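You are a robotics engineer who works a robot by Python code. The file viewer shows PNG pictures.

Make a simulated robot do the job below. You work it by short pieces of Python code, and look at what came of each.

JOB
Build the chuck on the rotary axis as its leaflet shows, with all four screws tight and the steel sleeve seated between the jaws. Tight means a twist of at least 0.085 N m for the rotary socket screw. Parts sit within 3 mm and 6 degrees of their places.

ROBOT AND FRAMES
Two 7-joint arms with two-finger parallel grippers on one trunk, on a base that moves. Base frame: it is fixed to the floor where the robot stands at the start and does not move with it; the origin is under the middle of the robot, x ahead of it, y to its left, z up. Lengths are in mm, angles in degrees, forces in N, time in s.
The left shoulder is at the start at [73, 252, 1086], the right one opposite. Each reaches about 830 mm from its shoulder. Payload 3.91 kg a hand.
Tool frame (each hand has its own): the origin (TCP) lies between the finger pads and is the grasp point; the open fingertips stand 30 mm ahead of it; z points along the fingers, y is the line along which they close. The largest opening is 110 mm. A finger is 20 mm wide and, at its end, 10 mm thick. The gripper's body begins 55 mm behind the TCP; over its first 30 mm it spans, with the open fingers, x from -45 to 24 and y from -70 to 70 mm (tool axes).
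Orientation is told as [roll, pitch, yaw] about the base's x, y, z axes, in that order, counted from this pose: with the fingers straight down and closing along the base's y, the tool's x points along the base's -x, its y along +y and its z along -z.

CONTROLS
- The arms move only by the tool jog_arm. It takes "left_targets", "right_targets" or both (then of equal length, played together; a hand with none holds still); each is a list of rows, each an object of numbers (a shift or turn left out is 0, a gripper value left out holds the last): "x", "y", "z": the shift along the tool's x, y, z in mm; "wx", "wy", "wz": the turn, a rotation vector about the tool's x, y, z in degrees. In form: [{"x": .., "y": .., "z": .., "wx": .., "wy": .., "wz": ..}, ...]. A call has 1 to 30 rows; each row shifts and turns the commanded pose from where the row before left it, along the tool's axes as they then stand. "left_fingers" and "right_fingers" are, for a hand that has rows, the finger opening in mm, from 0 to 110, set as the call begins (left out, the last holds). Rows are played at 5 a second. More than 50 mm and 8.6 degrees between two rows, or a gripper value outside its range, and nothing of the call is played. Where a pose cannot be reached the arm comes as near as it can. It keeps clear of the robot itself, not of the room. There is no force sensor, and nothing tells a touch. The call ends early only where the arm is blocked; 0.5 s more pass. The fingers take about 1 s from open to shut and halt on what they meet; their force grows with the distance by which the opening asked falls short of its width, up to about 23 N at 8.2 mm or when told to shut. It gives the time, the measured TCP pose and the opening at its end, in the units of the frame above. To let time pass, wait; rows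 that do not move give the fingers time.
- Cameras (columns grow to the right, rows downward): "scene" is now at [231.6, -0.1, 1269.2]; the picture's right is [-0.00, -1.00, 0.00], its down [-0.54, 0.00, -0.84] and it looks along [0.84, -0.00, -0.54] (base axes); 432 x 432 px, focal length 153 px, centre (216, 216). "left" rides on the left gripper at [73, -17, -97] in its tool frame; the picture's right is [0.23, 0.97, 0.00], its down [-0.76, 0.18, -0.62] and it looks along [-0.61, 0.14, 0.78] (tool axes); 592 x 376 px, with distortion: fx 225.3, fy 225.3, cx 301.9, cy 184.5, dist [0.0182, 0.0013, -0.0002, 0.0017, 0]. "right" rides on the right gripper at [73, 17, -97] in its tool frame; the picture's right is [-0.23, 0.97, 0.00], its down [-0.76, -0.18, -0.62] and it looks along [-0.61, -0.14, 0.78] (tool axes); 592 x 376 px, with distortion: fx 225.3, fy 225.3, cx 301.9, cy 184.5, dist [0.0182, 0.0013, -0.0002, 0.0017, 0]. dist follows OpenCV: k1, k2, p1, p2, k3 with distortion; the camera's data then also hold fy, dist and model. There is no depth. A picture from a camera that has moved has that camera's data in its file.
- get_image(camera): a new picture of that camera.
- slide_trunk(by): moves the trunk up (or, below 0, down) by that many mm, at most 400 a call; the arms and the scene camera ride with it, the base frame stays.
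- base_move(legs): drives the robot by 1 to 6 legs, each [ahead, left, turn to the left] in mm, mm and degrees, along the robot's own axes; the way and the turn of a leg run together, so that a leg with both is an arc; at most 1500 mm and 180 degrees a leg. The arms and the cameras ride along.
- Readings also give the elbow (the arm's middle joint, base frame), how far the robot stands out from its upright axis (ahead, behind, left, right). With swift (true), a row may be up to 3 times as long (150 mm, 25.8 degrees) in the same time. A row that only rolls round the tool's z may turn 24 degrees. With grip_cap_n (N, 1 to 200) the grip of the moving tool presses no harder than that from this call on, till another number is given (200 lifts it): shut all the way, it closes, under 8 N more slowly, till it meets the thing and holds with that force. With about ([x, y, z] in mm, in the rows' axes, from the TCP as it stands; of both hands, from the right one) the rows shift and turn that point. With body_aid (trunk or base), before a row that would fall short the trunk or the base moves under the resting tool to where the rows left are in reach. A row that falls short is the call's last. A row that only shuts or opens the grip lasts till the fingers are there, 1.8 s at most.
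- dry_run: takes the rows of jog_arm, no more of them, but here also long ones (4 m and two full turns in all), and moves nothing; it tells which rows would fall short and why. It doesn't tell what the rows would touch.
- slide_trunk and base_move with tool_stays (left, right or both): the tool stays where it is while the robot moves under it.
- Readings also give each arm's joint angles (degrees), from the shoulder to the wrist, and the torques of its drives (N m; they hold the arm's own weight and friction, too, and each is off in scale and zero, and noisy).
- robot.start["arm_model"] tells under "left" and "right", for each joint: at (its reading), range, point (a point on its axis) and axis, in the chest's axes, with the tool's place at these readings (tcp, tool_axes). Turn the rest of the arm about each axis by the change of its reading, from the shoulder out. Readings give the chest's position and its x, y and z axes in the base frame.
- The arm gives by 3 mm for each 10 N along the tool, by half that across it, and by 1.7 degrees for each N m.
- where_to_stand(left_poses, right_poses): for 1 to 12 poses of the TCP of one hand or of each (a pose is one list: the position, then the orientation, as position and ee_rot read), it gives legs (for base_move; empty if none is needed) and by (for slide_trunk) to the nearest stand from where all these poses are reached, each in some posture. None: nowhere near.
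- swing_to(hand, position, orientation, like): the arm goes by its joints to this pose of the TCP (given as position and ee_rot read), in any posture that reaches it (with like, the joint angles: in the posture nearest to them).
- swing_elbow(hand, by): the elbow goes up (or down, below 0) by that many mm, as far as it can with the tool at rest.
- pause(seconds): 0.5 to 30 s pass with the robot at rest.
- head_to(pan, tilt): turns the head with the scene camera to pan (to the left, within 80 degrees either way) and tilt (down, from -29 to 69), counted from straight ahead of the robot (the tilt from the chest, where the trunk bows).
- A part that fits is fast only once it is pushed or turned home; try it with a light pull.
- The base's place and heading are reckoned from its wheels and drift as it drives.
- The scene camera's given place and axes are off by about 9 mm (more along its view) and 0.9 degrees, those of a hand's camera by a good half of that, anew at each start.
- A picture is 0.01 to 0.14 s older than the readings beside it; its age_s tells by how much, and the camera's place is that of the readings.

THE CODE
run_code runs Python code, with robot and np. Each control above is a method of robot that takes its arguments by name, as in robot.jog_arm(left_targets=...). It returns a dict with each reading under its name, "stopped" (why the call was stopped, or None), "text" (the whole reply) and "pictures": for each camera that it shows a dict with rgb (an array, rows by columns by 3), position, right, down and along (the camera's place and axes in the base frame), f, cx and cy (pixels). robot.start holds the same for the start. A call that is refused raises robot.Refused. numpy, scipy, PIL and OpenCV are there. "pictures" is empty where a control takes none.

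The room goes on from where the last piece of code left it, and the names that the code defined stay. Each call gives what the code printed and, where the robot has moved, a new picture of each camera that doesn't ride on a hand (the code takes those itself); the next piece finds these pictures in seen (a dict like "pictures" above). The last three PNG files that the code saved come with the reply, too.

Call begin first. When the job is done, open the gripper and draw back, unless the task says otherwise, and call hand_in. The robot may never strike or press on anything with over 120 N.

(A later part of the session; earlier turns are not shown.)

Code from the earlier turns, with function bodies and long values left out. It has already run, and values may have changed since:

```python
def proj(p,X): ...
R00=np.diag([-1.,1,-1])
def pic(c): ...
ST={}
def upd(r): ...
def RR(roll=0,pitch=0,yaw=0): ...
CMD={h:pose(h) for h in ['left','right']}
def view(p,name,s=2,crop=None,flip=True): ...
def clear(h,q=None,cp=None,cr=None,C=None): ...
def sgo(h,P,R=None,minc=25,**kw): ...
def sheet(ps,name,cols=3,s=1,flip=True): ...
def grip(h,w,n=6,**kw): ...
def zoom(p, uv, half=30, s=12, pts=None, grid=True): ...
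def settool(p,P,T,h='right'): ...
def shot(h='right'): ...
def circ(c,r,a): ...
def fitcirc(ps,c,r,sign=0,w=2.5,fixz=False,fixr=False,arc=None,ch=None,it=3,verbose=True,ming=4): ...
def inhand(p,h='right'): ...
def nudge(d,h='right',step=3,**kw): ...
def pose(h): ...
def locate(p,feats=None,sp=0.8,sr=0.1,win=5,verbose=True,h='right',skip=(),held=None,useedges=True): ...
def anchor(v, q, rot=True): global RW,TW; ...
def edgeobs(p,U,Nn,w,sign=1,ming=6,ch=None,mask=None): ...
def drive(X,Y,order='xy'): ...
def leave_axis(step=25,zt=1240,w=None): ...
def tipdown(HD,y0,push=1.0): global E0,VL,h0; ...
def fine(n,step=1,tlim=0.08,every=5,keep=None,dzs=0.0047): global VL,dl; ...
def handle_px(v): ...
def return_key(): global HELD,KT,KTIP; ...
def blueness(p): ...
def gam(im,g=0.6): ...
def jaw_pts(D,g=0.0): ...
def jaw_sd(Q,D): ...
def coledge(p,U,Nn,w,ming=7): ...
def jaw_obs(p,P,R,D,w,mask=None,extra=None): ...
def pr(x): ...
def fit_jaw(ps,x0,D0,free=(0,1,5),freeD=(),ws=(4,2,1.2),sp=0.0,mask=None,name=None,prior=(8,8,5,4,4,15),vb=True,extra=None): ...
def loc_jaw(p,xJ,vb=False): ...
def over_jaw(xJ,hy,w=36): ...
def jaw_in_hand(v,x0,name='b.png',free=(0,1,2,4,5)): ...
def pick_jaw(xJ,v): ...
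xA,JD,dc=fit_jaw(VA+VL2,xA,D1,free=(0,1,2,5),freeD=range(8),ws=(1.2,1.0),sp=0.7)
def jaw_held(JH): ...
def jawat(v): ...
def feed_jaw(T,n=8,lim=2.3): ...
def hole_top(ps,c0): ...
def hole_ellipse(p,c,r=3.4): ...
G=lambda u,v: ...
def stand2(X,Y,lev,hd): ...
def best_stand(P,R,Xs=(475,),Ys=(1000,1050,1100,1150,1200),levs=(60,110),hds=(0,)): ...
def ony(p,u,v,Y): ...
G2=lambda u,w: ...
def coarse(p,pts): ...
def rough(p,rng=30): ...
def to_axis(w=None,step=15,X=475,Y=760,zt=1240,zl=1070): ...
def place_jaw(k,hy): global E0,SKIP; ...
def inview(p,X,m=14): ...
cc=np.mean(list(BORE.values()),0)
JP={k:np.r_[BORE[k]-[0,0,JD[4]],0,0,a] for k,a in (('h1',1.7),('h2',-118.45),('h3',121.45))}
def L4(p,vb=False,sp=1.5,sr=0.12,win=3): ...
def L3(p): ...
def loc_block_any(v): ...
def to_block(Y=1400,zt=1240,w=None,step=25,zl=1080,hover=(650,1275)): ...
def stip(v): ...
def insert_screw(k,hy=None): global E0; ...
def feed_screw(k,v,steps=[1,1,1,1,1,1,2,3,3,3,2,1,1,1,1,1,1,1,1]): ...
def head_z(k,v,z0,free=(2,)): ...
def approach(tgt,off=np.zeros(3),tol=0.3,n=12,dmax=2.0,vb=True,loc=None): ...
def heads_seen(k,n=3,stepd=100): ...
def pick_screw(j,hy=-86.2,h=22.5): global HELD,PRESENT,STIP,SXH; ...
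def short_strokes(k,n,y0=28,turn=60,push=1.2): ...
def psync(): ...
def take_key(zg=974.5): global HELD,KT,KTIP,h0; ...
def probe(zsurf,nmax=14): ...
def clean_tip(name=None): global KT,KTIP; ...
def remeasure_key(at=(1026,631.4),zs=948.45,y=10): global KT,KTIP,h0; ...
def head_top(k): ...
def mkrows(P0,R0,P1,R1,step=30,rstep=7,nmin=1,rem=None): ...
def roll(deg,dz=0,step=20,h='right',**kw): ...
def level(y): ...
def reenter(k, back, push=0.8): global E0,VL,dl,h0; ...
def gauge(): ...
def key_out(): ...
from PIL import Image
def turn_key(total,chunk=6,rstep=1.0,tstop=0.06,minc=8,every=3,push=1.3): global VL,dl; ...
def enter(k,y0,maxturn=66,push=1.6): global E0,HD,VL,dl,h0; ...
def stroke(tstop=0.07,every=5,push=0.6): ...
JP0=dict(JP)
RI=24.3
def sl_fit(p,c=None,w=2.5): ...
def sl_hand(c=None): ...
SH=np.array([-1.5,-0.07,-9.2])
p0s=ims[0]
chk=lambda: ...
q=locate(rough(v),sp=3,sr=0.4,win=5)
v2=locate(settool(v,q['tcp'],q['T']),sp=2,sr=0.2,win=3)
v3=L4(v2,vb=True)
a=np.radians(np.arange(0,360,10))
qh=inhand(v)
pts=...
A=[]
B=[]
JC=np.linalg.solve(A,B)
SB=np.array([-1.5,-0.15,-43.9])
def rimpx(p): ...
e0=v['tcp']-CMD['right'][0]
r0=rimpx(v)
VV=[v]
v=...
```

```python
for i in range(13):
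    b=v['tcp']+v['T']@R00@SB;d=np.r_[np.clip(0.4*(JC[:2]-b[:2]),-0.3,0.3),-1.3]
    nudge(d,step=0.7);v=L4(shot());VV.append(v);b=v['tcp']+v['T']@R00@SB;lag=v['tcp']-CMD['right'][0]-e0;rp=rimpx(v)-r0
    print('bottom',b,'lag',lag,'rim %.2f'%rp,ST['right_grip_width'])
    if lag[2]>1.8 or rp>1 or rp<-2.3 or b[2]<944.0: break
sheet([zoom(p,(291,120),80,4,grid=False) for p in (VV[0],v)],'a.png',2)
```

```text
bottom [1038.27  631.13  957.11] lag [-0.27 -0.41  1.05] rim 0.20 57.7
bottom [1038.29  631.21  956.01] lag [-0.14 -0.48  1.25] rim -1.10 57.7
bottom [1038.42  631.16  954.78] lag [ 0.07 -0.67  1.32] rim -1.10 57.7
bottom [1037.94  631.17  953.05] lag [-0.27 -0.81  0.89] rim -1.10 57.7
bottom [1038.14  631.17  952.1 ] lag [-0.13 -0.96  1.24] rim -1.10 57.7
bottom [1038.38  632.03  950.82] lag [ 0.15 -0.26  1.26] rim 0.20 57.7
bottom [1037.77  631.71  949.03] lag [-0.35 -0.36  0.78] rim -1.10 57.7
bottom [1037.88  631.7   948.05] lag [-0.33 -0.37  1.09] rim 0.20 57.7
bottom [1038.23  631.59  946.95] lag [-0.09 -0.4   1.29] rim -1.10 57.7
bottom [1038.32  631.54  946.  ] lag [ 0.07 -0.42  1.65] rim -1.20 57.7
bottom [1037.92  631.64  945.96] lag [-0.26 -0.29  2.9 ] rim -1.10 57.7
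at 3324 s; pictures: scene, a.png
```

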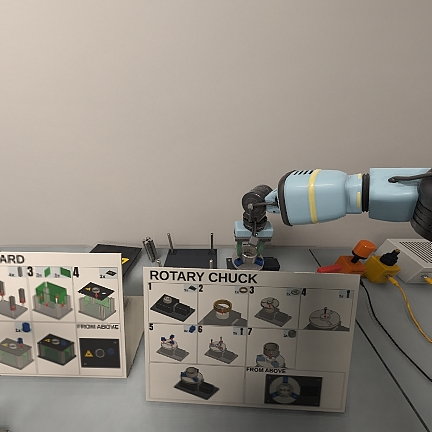

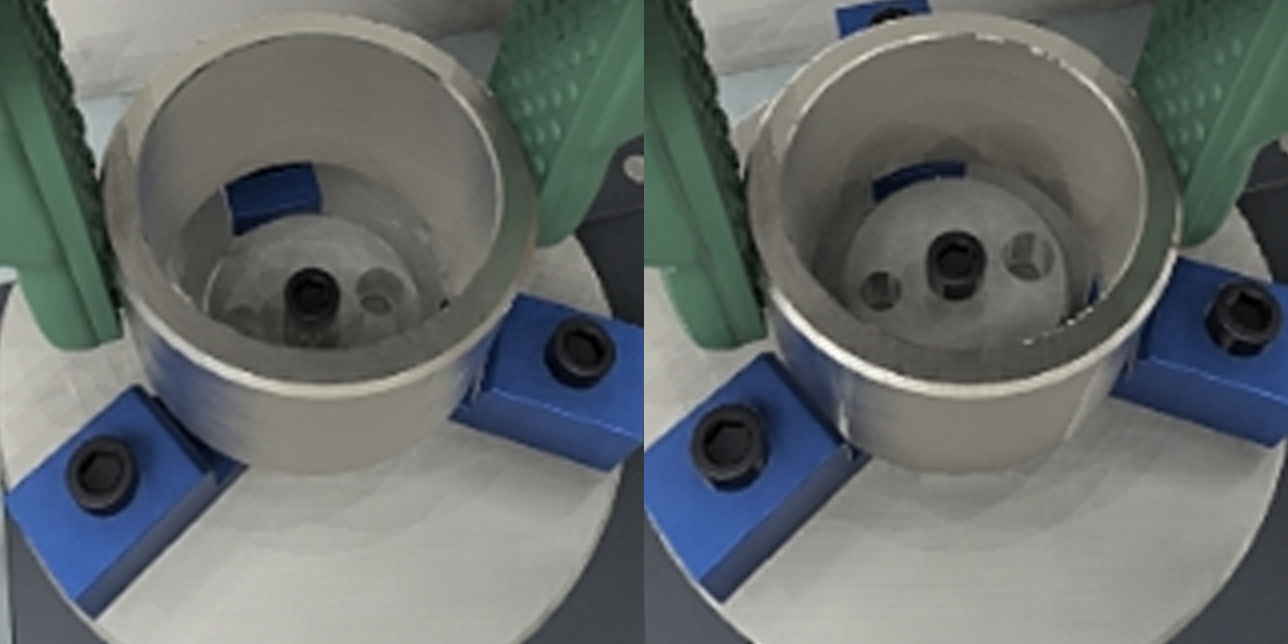

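```python
for i in range(3):
    nudge([0,0,-0.9],step=0.5);v=L4(shot());b=v['tcp']+v['T']@R00@SB;lag=v['tcp']-CMD['right'][0]-e0;rp=rimpx(v)-r0
    print('bottom',b,'lag',lag,'rim %.2f'%rp,ST['right_grip_width'])
    if rp>1: break
vp=v
nudge([0,0,3.2],step=0.8);v=L4(shot());print('eased',v['tcp']+v['T']@R00@SB,v['tcp']-CMD['right'][0]-e0,rimpx(v)-r0)
sheet([zoom(p,(291,120),80,4,grid=False) for p in (vp,v)],'a.png',2)
```

```text
bottom [1037.87  631.62  945.92] lag [-0.23 -0.32  3.76] rim 0.20 57.7
bottom [1037.91  631.65  945.91] lag [-0.18 -0.28  4.65] rim -1.10 57.7
bottom [1037.9   631.64  945.88] lag [-0.21 -0.28  5.52] rim 0.20 57.7
eased [1037.93  631.77  945.94] [-0.17 -0.14  2.38] -1.1000000000000212
at 3327 s; pictures: scene, a.png
```

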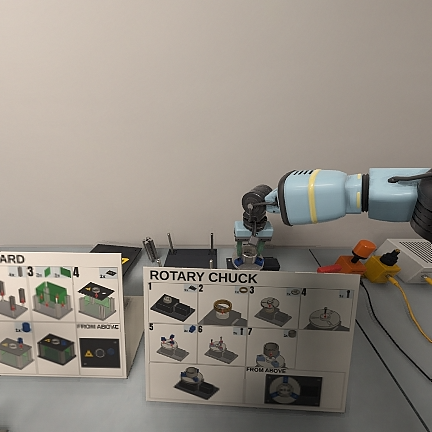

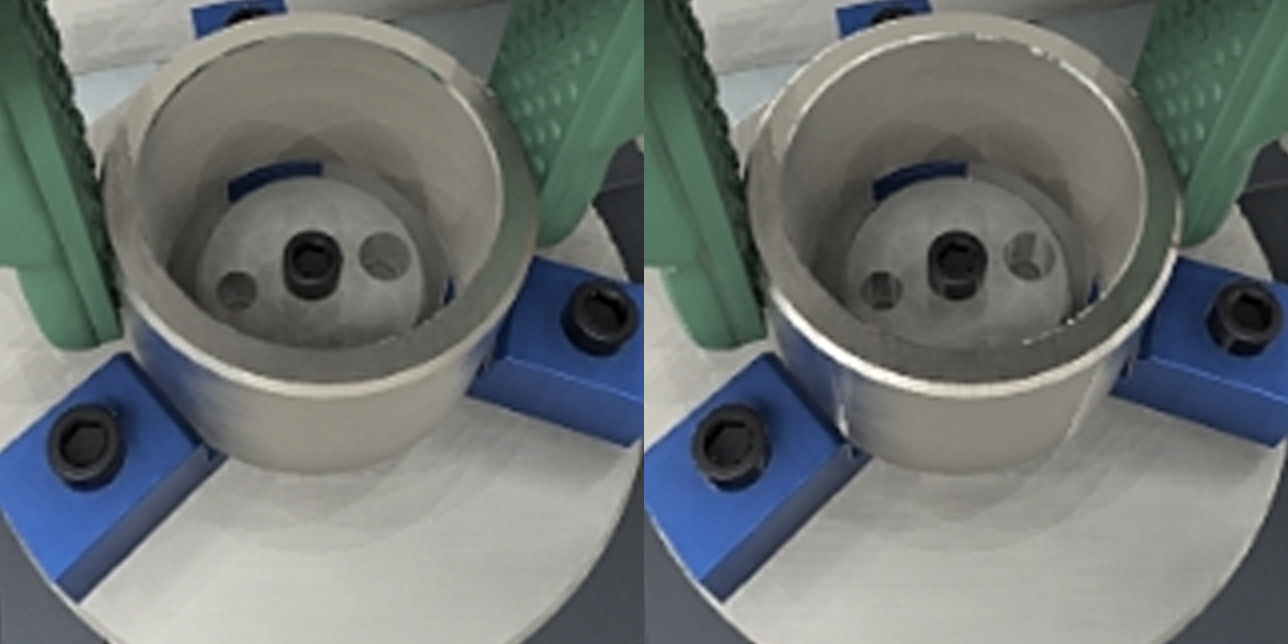

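```python
nudge([0,0,1.2],step=0.6);print(grip('right',62,4),grip('right',72,4))
for d in (6,12,20): nudge([0,0,d],step=4)
a=np.radians(np.arange(0,360,20));HELD=None
# mask the sleeve for the locator by passing it as if held
def Ls(p,vb=False):
    global HELD
    X=np.r_[circ(np.r_[JC[:2],981],31,a),circ(np.r_[JC[:2],945],31,a)];HELD=(X-p['tcp'])@(p['T']@R00);q=L4(p,vb);HELD=None;return q
grip('right',100,4);VF=[]
for P,y in (([1040,632,1040],0),([1065,632,1045],0),([1050,590,1045],-20),([1045,665,1050],25),([1000,632,1045],0)):
    sgo('right',P,RR(0,0,y),step=10,quiet=True,minc=15);VF.append(Ls(shot(),True))
ci=fitcirc(VF,np.r_[JC[:2],980],24.3,sign=1,w=2.5)
sheet([zoom(p,proj(p,np.r_[JC[:2],950])[0],(100,85),3,grid=False) for p in VF],'a.png',3)
```

```text
61.8 71.8
L4 ['fl', 'fr', 'br'] 73 [27, 11, 18, 9, 17, 20] corr [-1.26 -0.36  1.35  0.15  0.2   0.04] sd [0.17 0.18 0.2 ] mad 0.22
L4 ['fr', 'br'] 64 [10, 13, 13, 11, 17, 22] corr [-2.03  0.82 -0.03  0.14  0.22 -0.06] sd [0.19 0.19 0.2 ] mad 0.23
L4 ['fr', 'br'] 43 [18, 13, 11, 13, 15] corr [-1.19  0.03  1.47  0.03  0.01 -0.02] sd [0.19 0.21 0.24] mad 0.14
L4 ['fl', 'br'] 78 [12, 20, 6, 31, 21, 15] corr [-0.18  0.2   0.35  0.07  0.22 -0.02] sd [0.2  0.18 0.2 ] mad 0.28
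L4 ['fl', 'fr', 'br'] 63 [36, 6, 20, 8, 14, 8, 13] corr [0.31 0.07 0.6  0.15 0.39 0.01] sd [0.26 0.25 0.23] mad 0.19
circle [1037.2   632.14  981.55   23.76] n 362 mad 0.1
at 3341 s; pictures: scene, a.png
```

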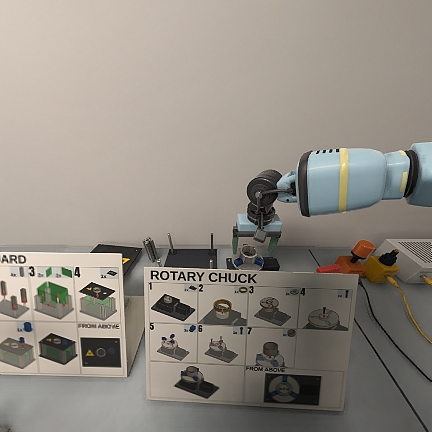

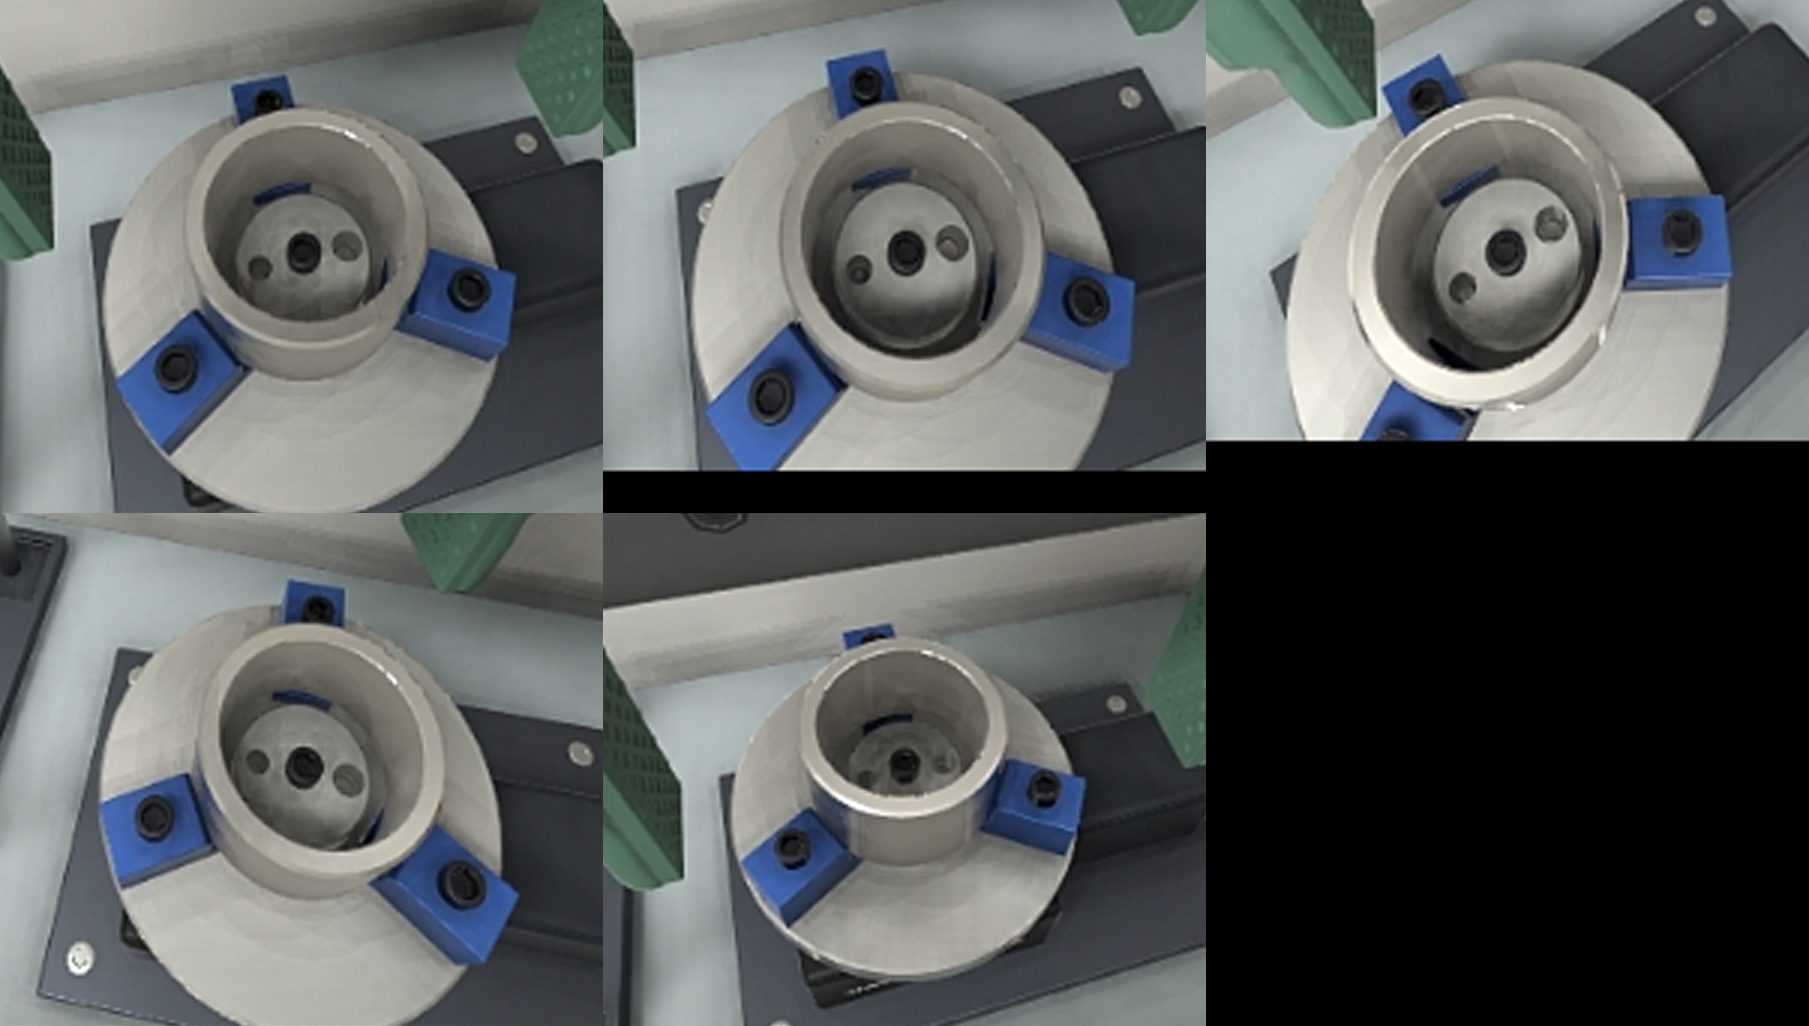

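```python
co=fitcirc(VF,ci[:3],28.5,sign=0,w=1.5)
cb=fitcirc([VF[i] for i in (0,3,4)],np.r_[JC[:2],946],29.2,sign=1,w=2.5,arc=(155,205),fixr=True,ming=2)
a=np.radians(np.arange(0,360,8));c=np.r_[JC[:2],0]
ims=[]
for p in (VF[0],VF[3],VF[4]):
    d=c-p['position'];an=a[np.cos(a-np.arctan2(d[1],d[0]))<-0.6];af=a[np.cos(a-np.arctan2(d[1],d[0]))>0.5]
    ims.append(zoom(p,proj(p,c+[0,0,958])[0],55,5,np.r_[proj(p,circ(c+[0,0,945.2+0.7],29.2,an)),proj(p,circ(c+[0,0,945.2+0.5],23.8,af))],grid=False))
sheet(ims,'a.png',3)
for k in JP: x=fit_jaw(VF[:4],JP[k],JD,free=(0,1,5),ws=(1.5,1.2),vb=False)[0];print(k,x,x-JP0[k])
```

```text
circle [1037.07  632.16  981.51   28.79] n 362 mad 0.28
circle [1037.49  632.04  947.29   29.2 ] n 53 mad 0.1
h1 [1080.91  632.29  937.57    0.      0.      0.54] [ 0.11 -0.51  0.    0.    0.   -1.16]
h2 [1017.5   594.15  937.57    0.      0.   -121.07] [-0.1   0.1   0.    0.    0.   -2.62]
h3 [1015.99  668.14  937.47    0.      0.    120.4 ] [ 0.41  0.11  0.    0.    0.   -1.05]
at 3341 s; pictures: a.png
```

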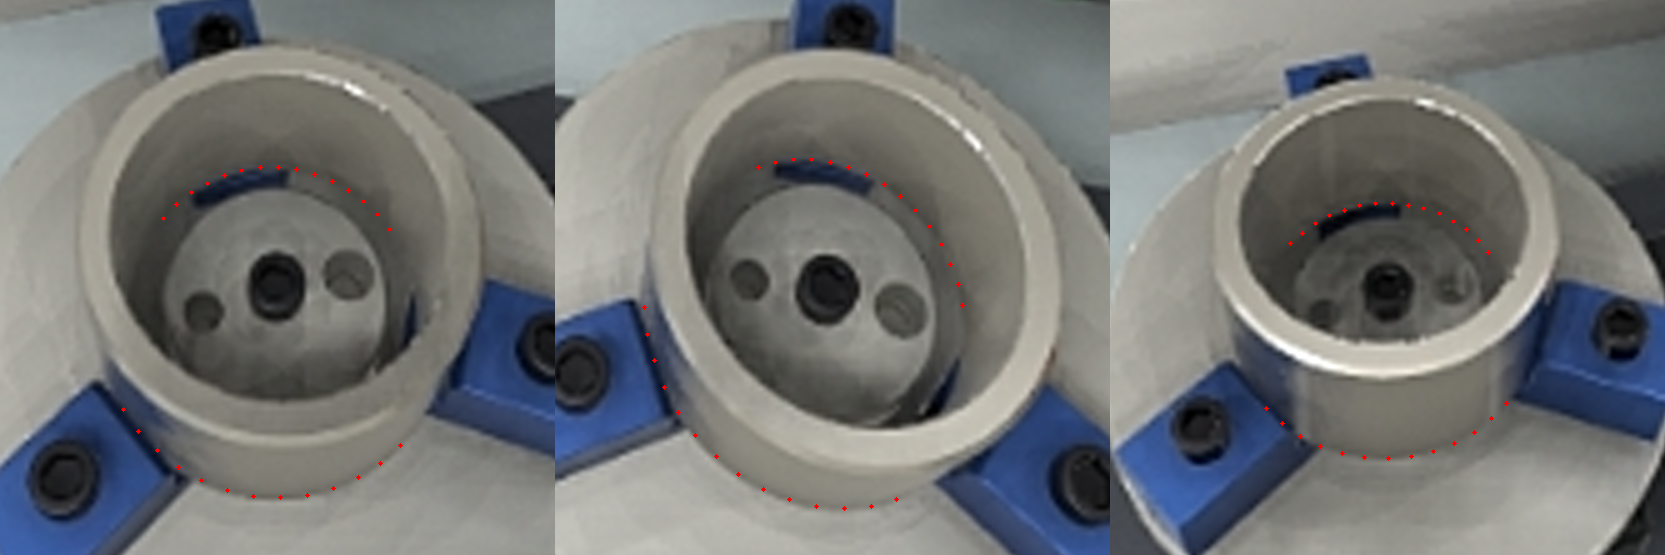

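```python
leave_axis(20,1240);s1=shot();drive(265,760,'x');print(pose('right')[0],pose('left')[0],ST['right_grip_width'],ST['left_grip_width'],clear('right')[0])
sgo('right',[690,690,1130],RR(0,0,0),quiet=True,step=20)
s=shot();view(s,'a.png',2,None,True);view(s1,'b.png',2,None,True)
p=pic('scene');Image.fromarray(p['rgb']).crop((0,130,432,400)).resize((1728,1080),Image.LANCZOS).save('c.png')
```

```text
base [258.55 747.97] -0.02
[ 696.82  589.92 1241.  ] [ 512.68 1195.47 1195.9 ] 99.9 109.9 (201, 'body', 'leafA')
at 3349 s; pictures: scene, a.png, b.png, c.png
```

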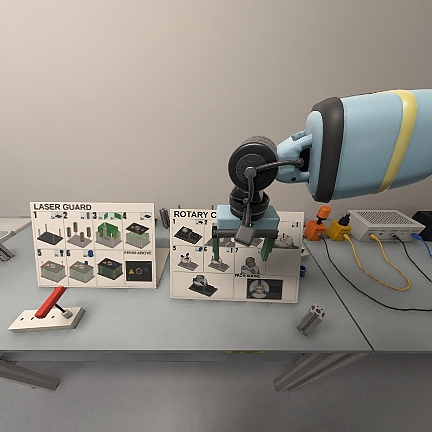

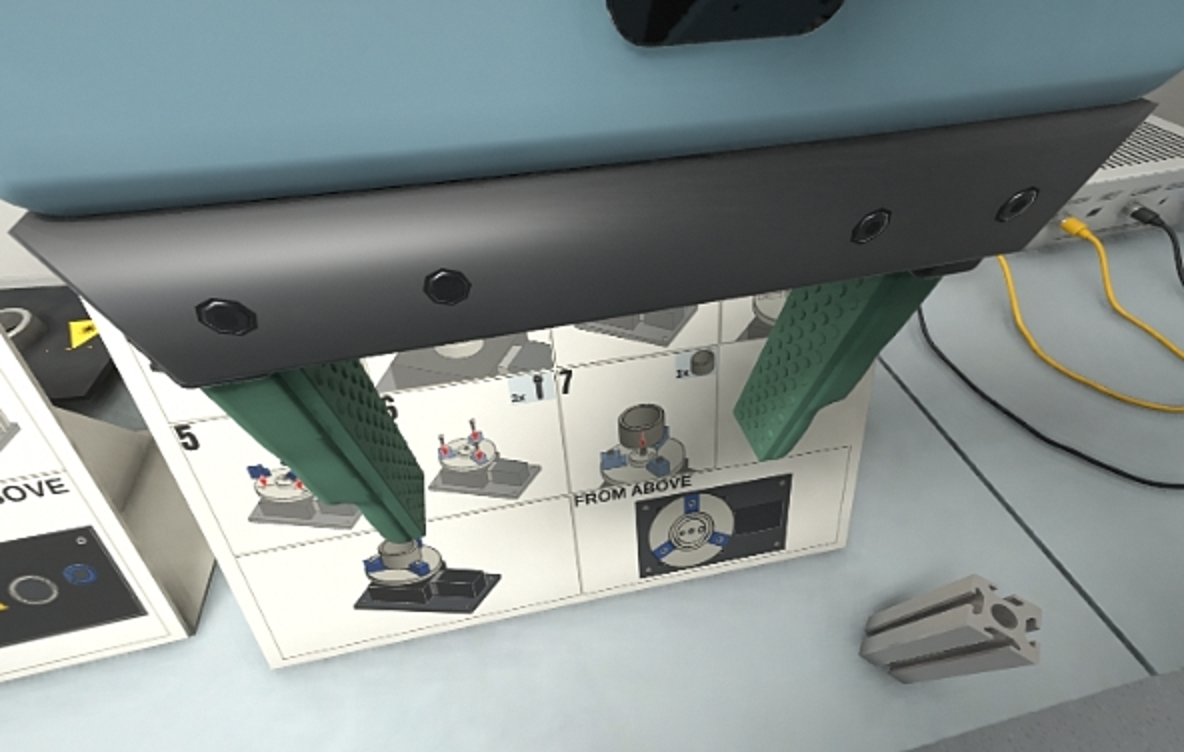

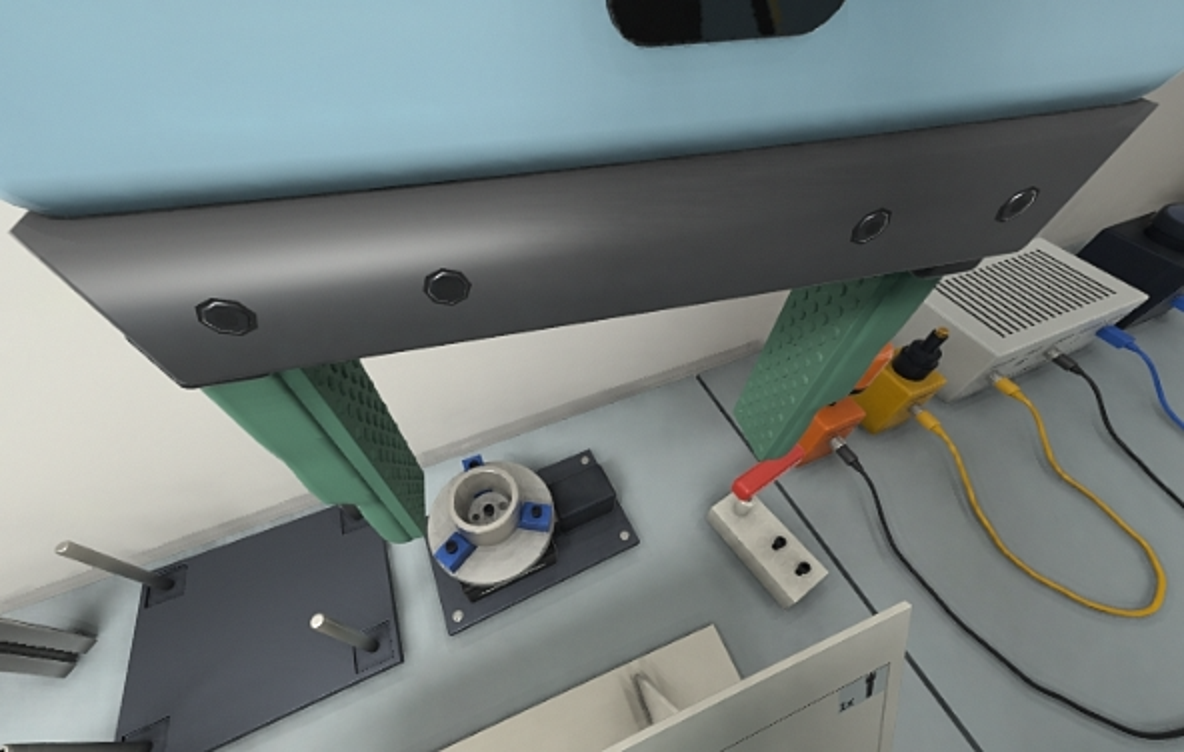

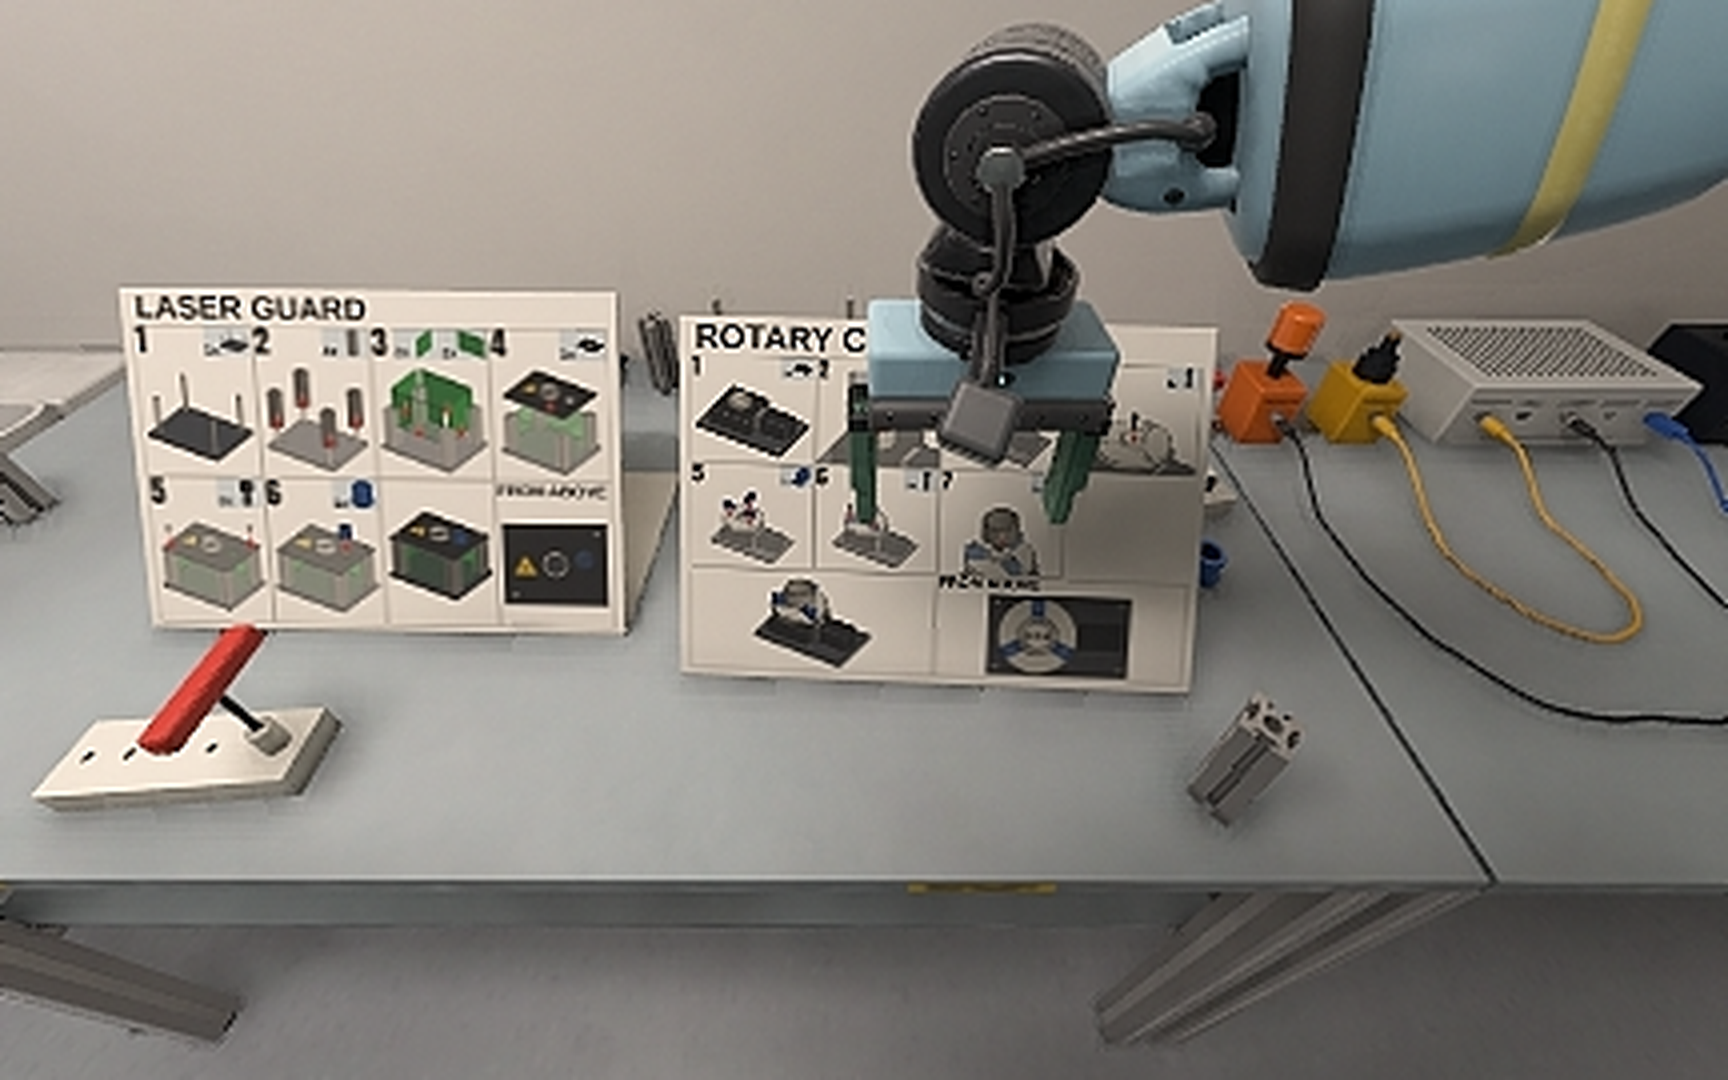

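```python
sgo('right',[660,600,1200],RR(0,0,0),quiet=True,step=20);upd(robot.pause(seconds=1));print(pose('right')[0],clear('right')[0],ST['right_grip_width'])
```

```text
[ 663.76  598.82 1197.1 ] (194, 'body', 'leafA') 99.9
at 3352 s; pictures: scene
```

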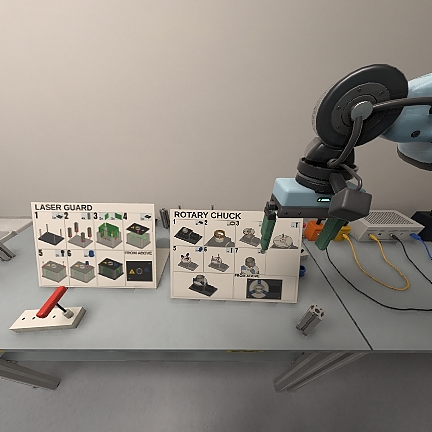

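Request:
hand_in()

```text
Handed in.
```

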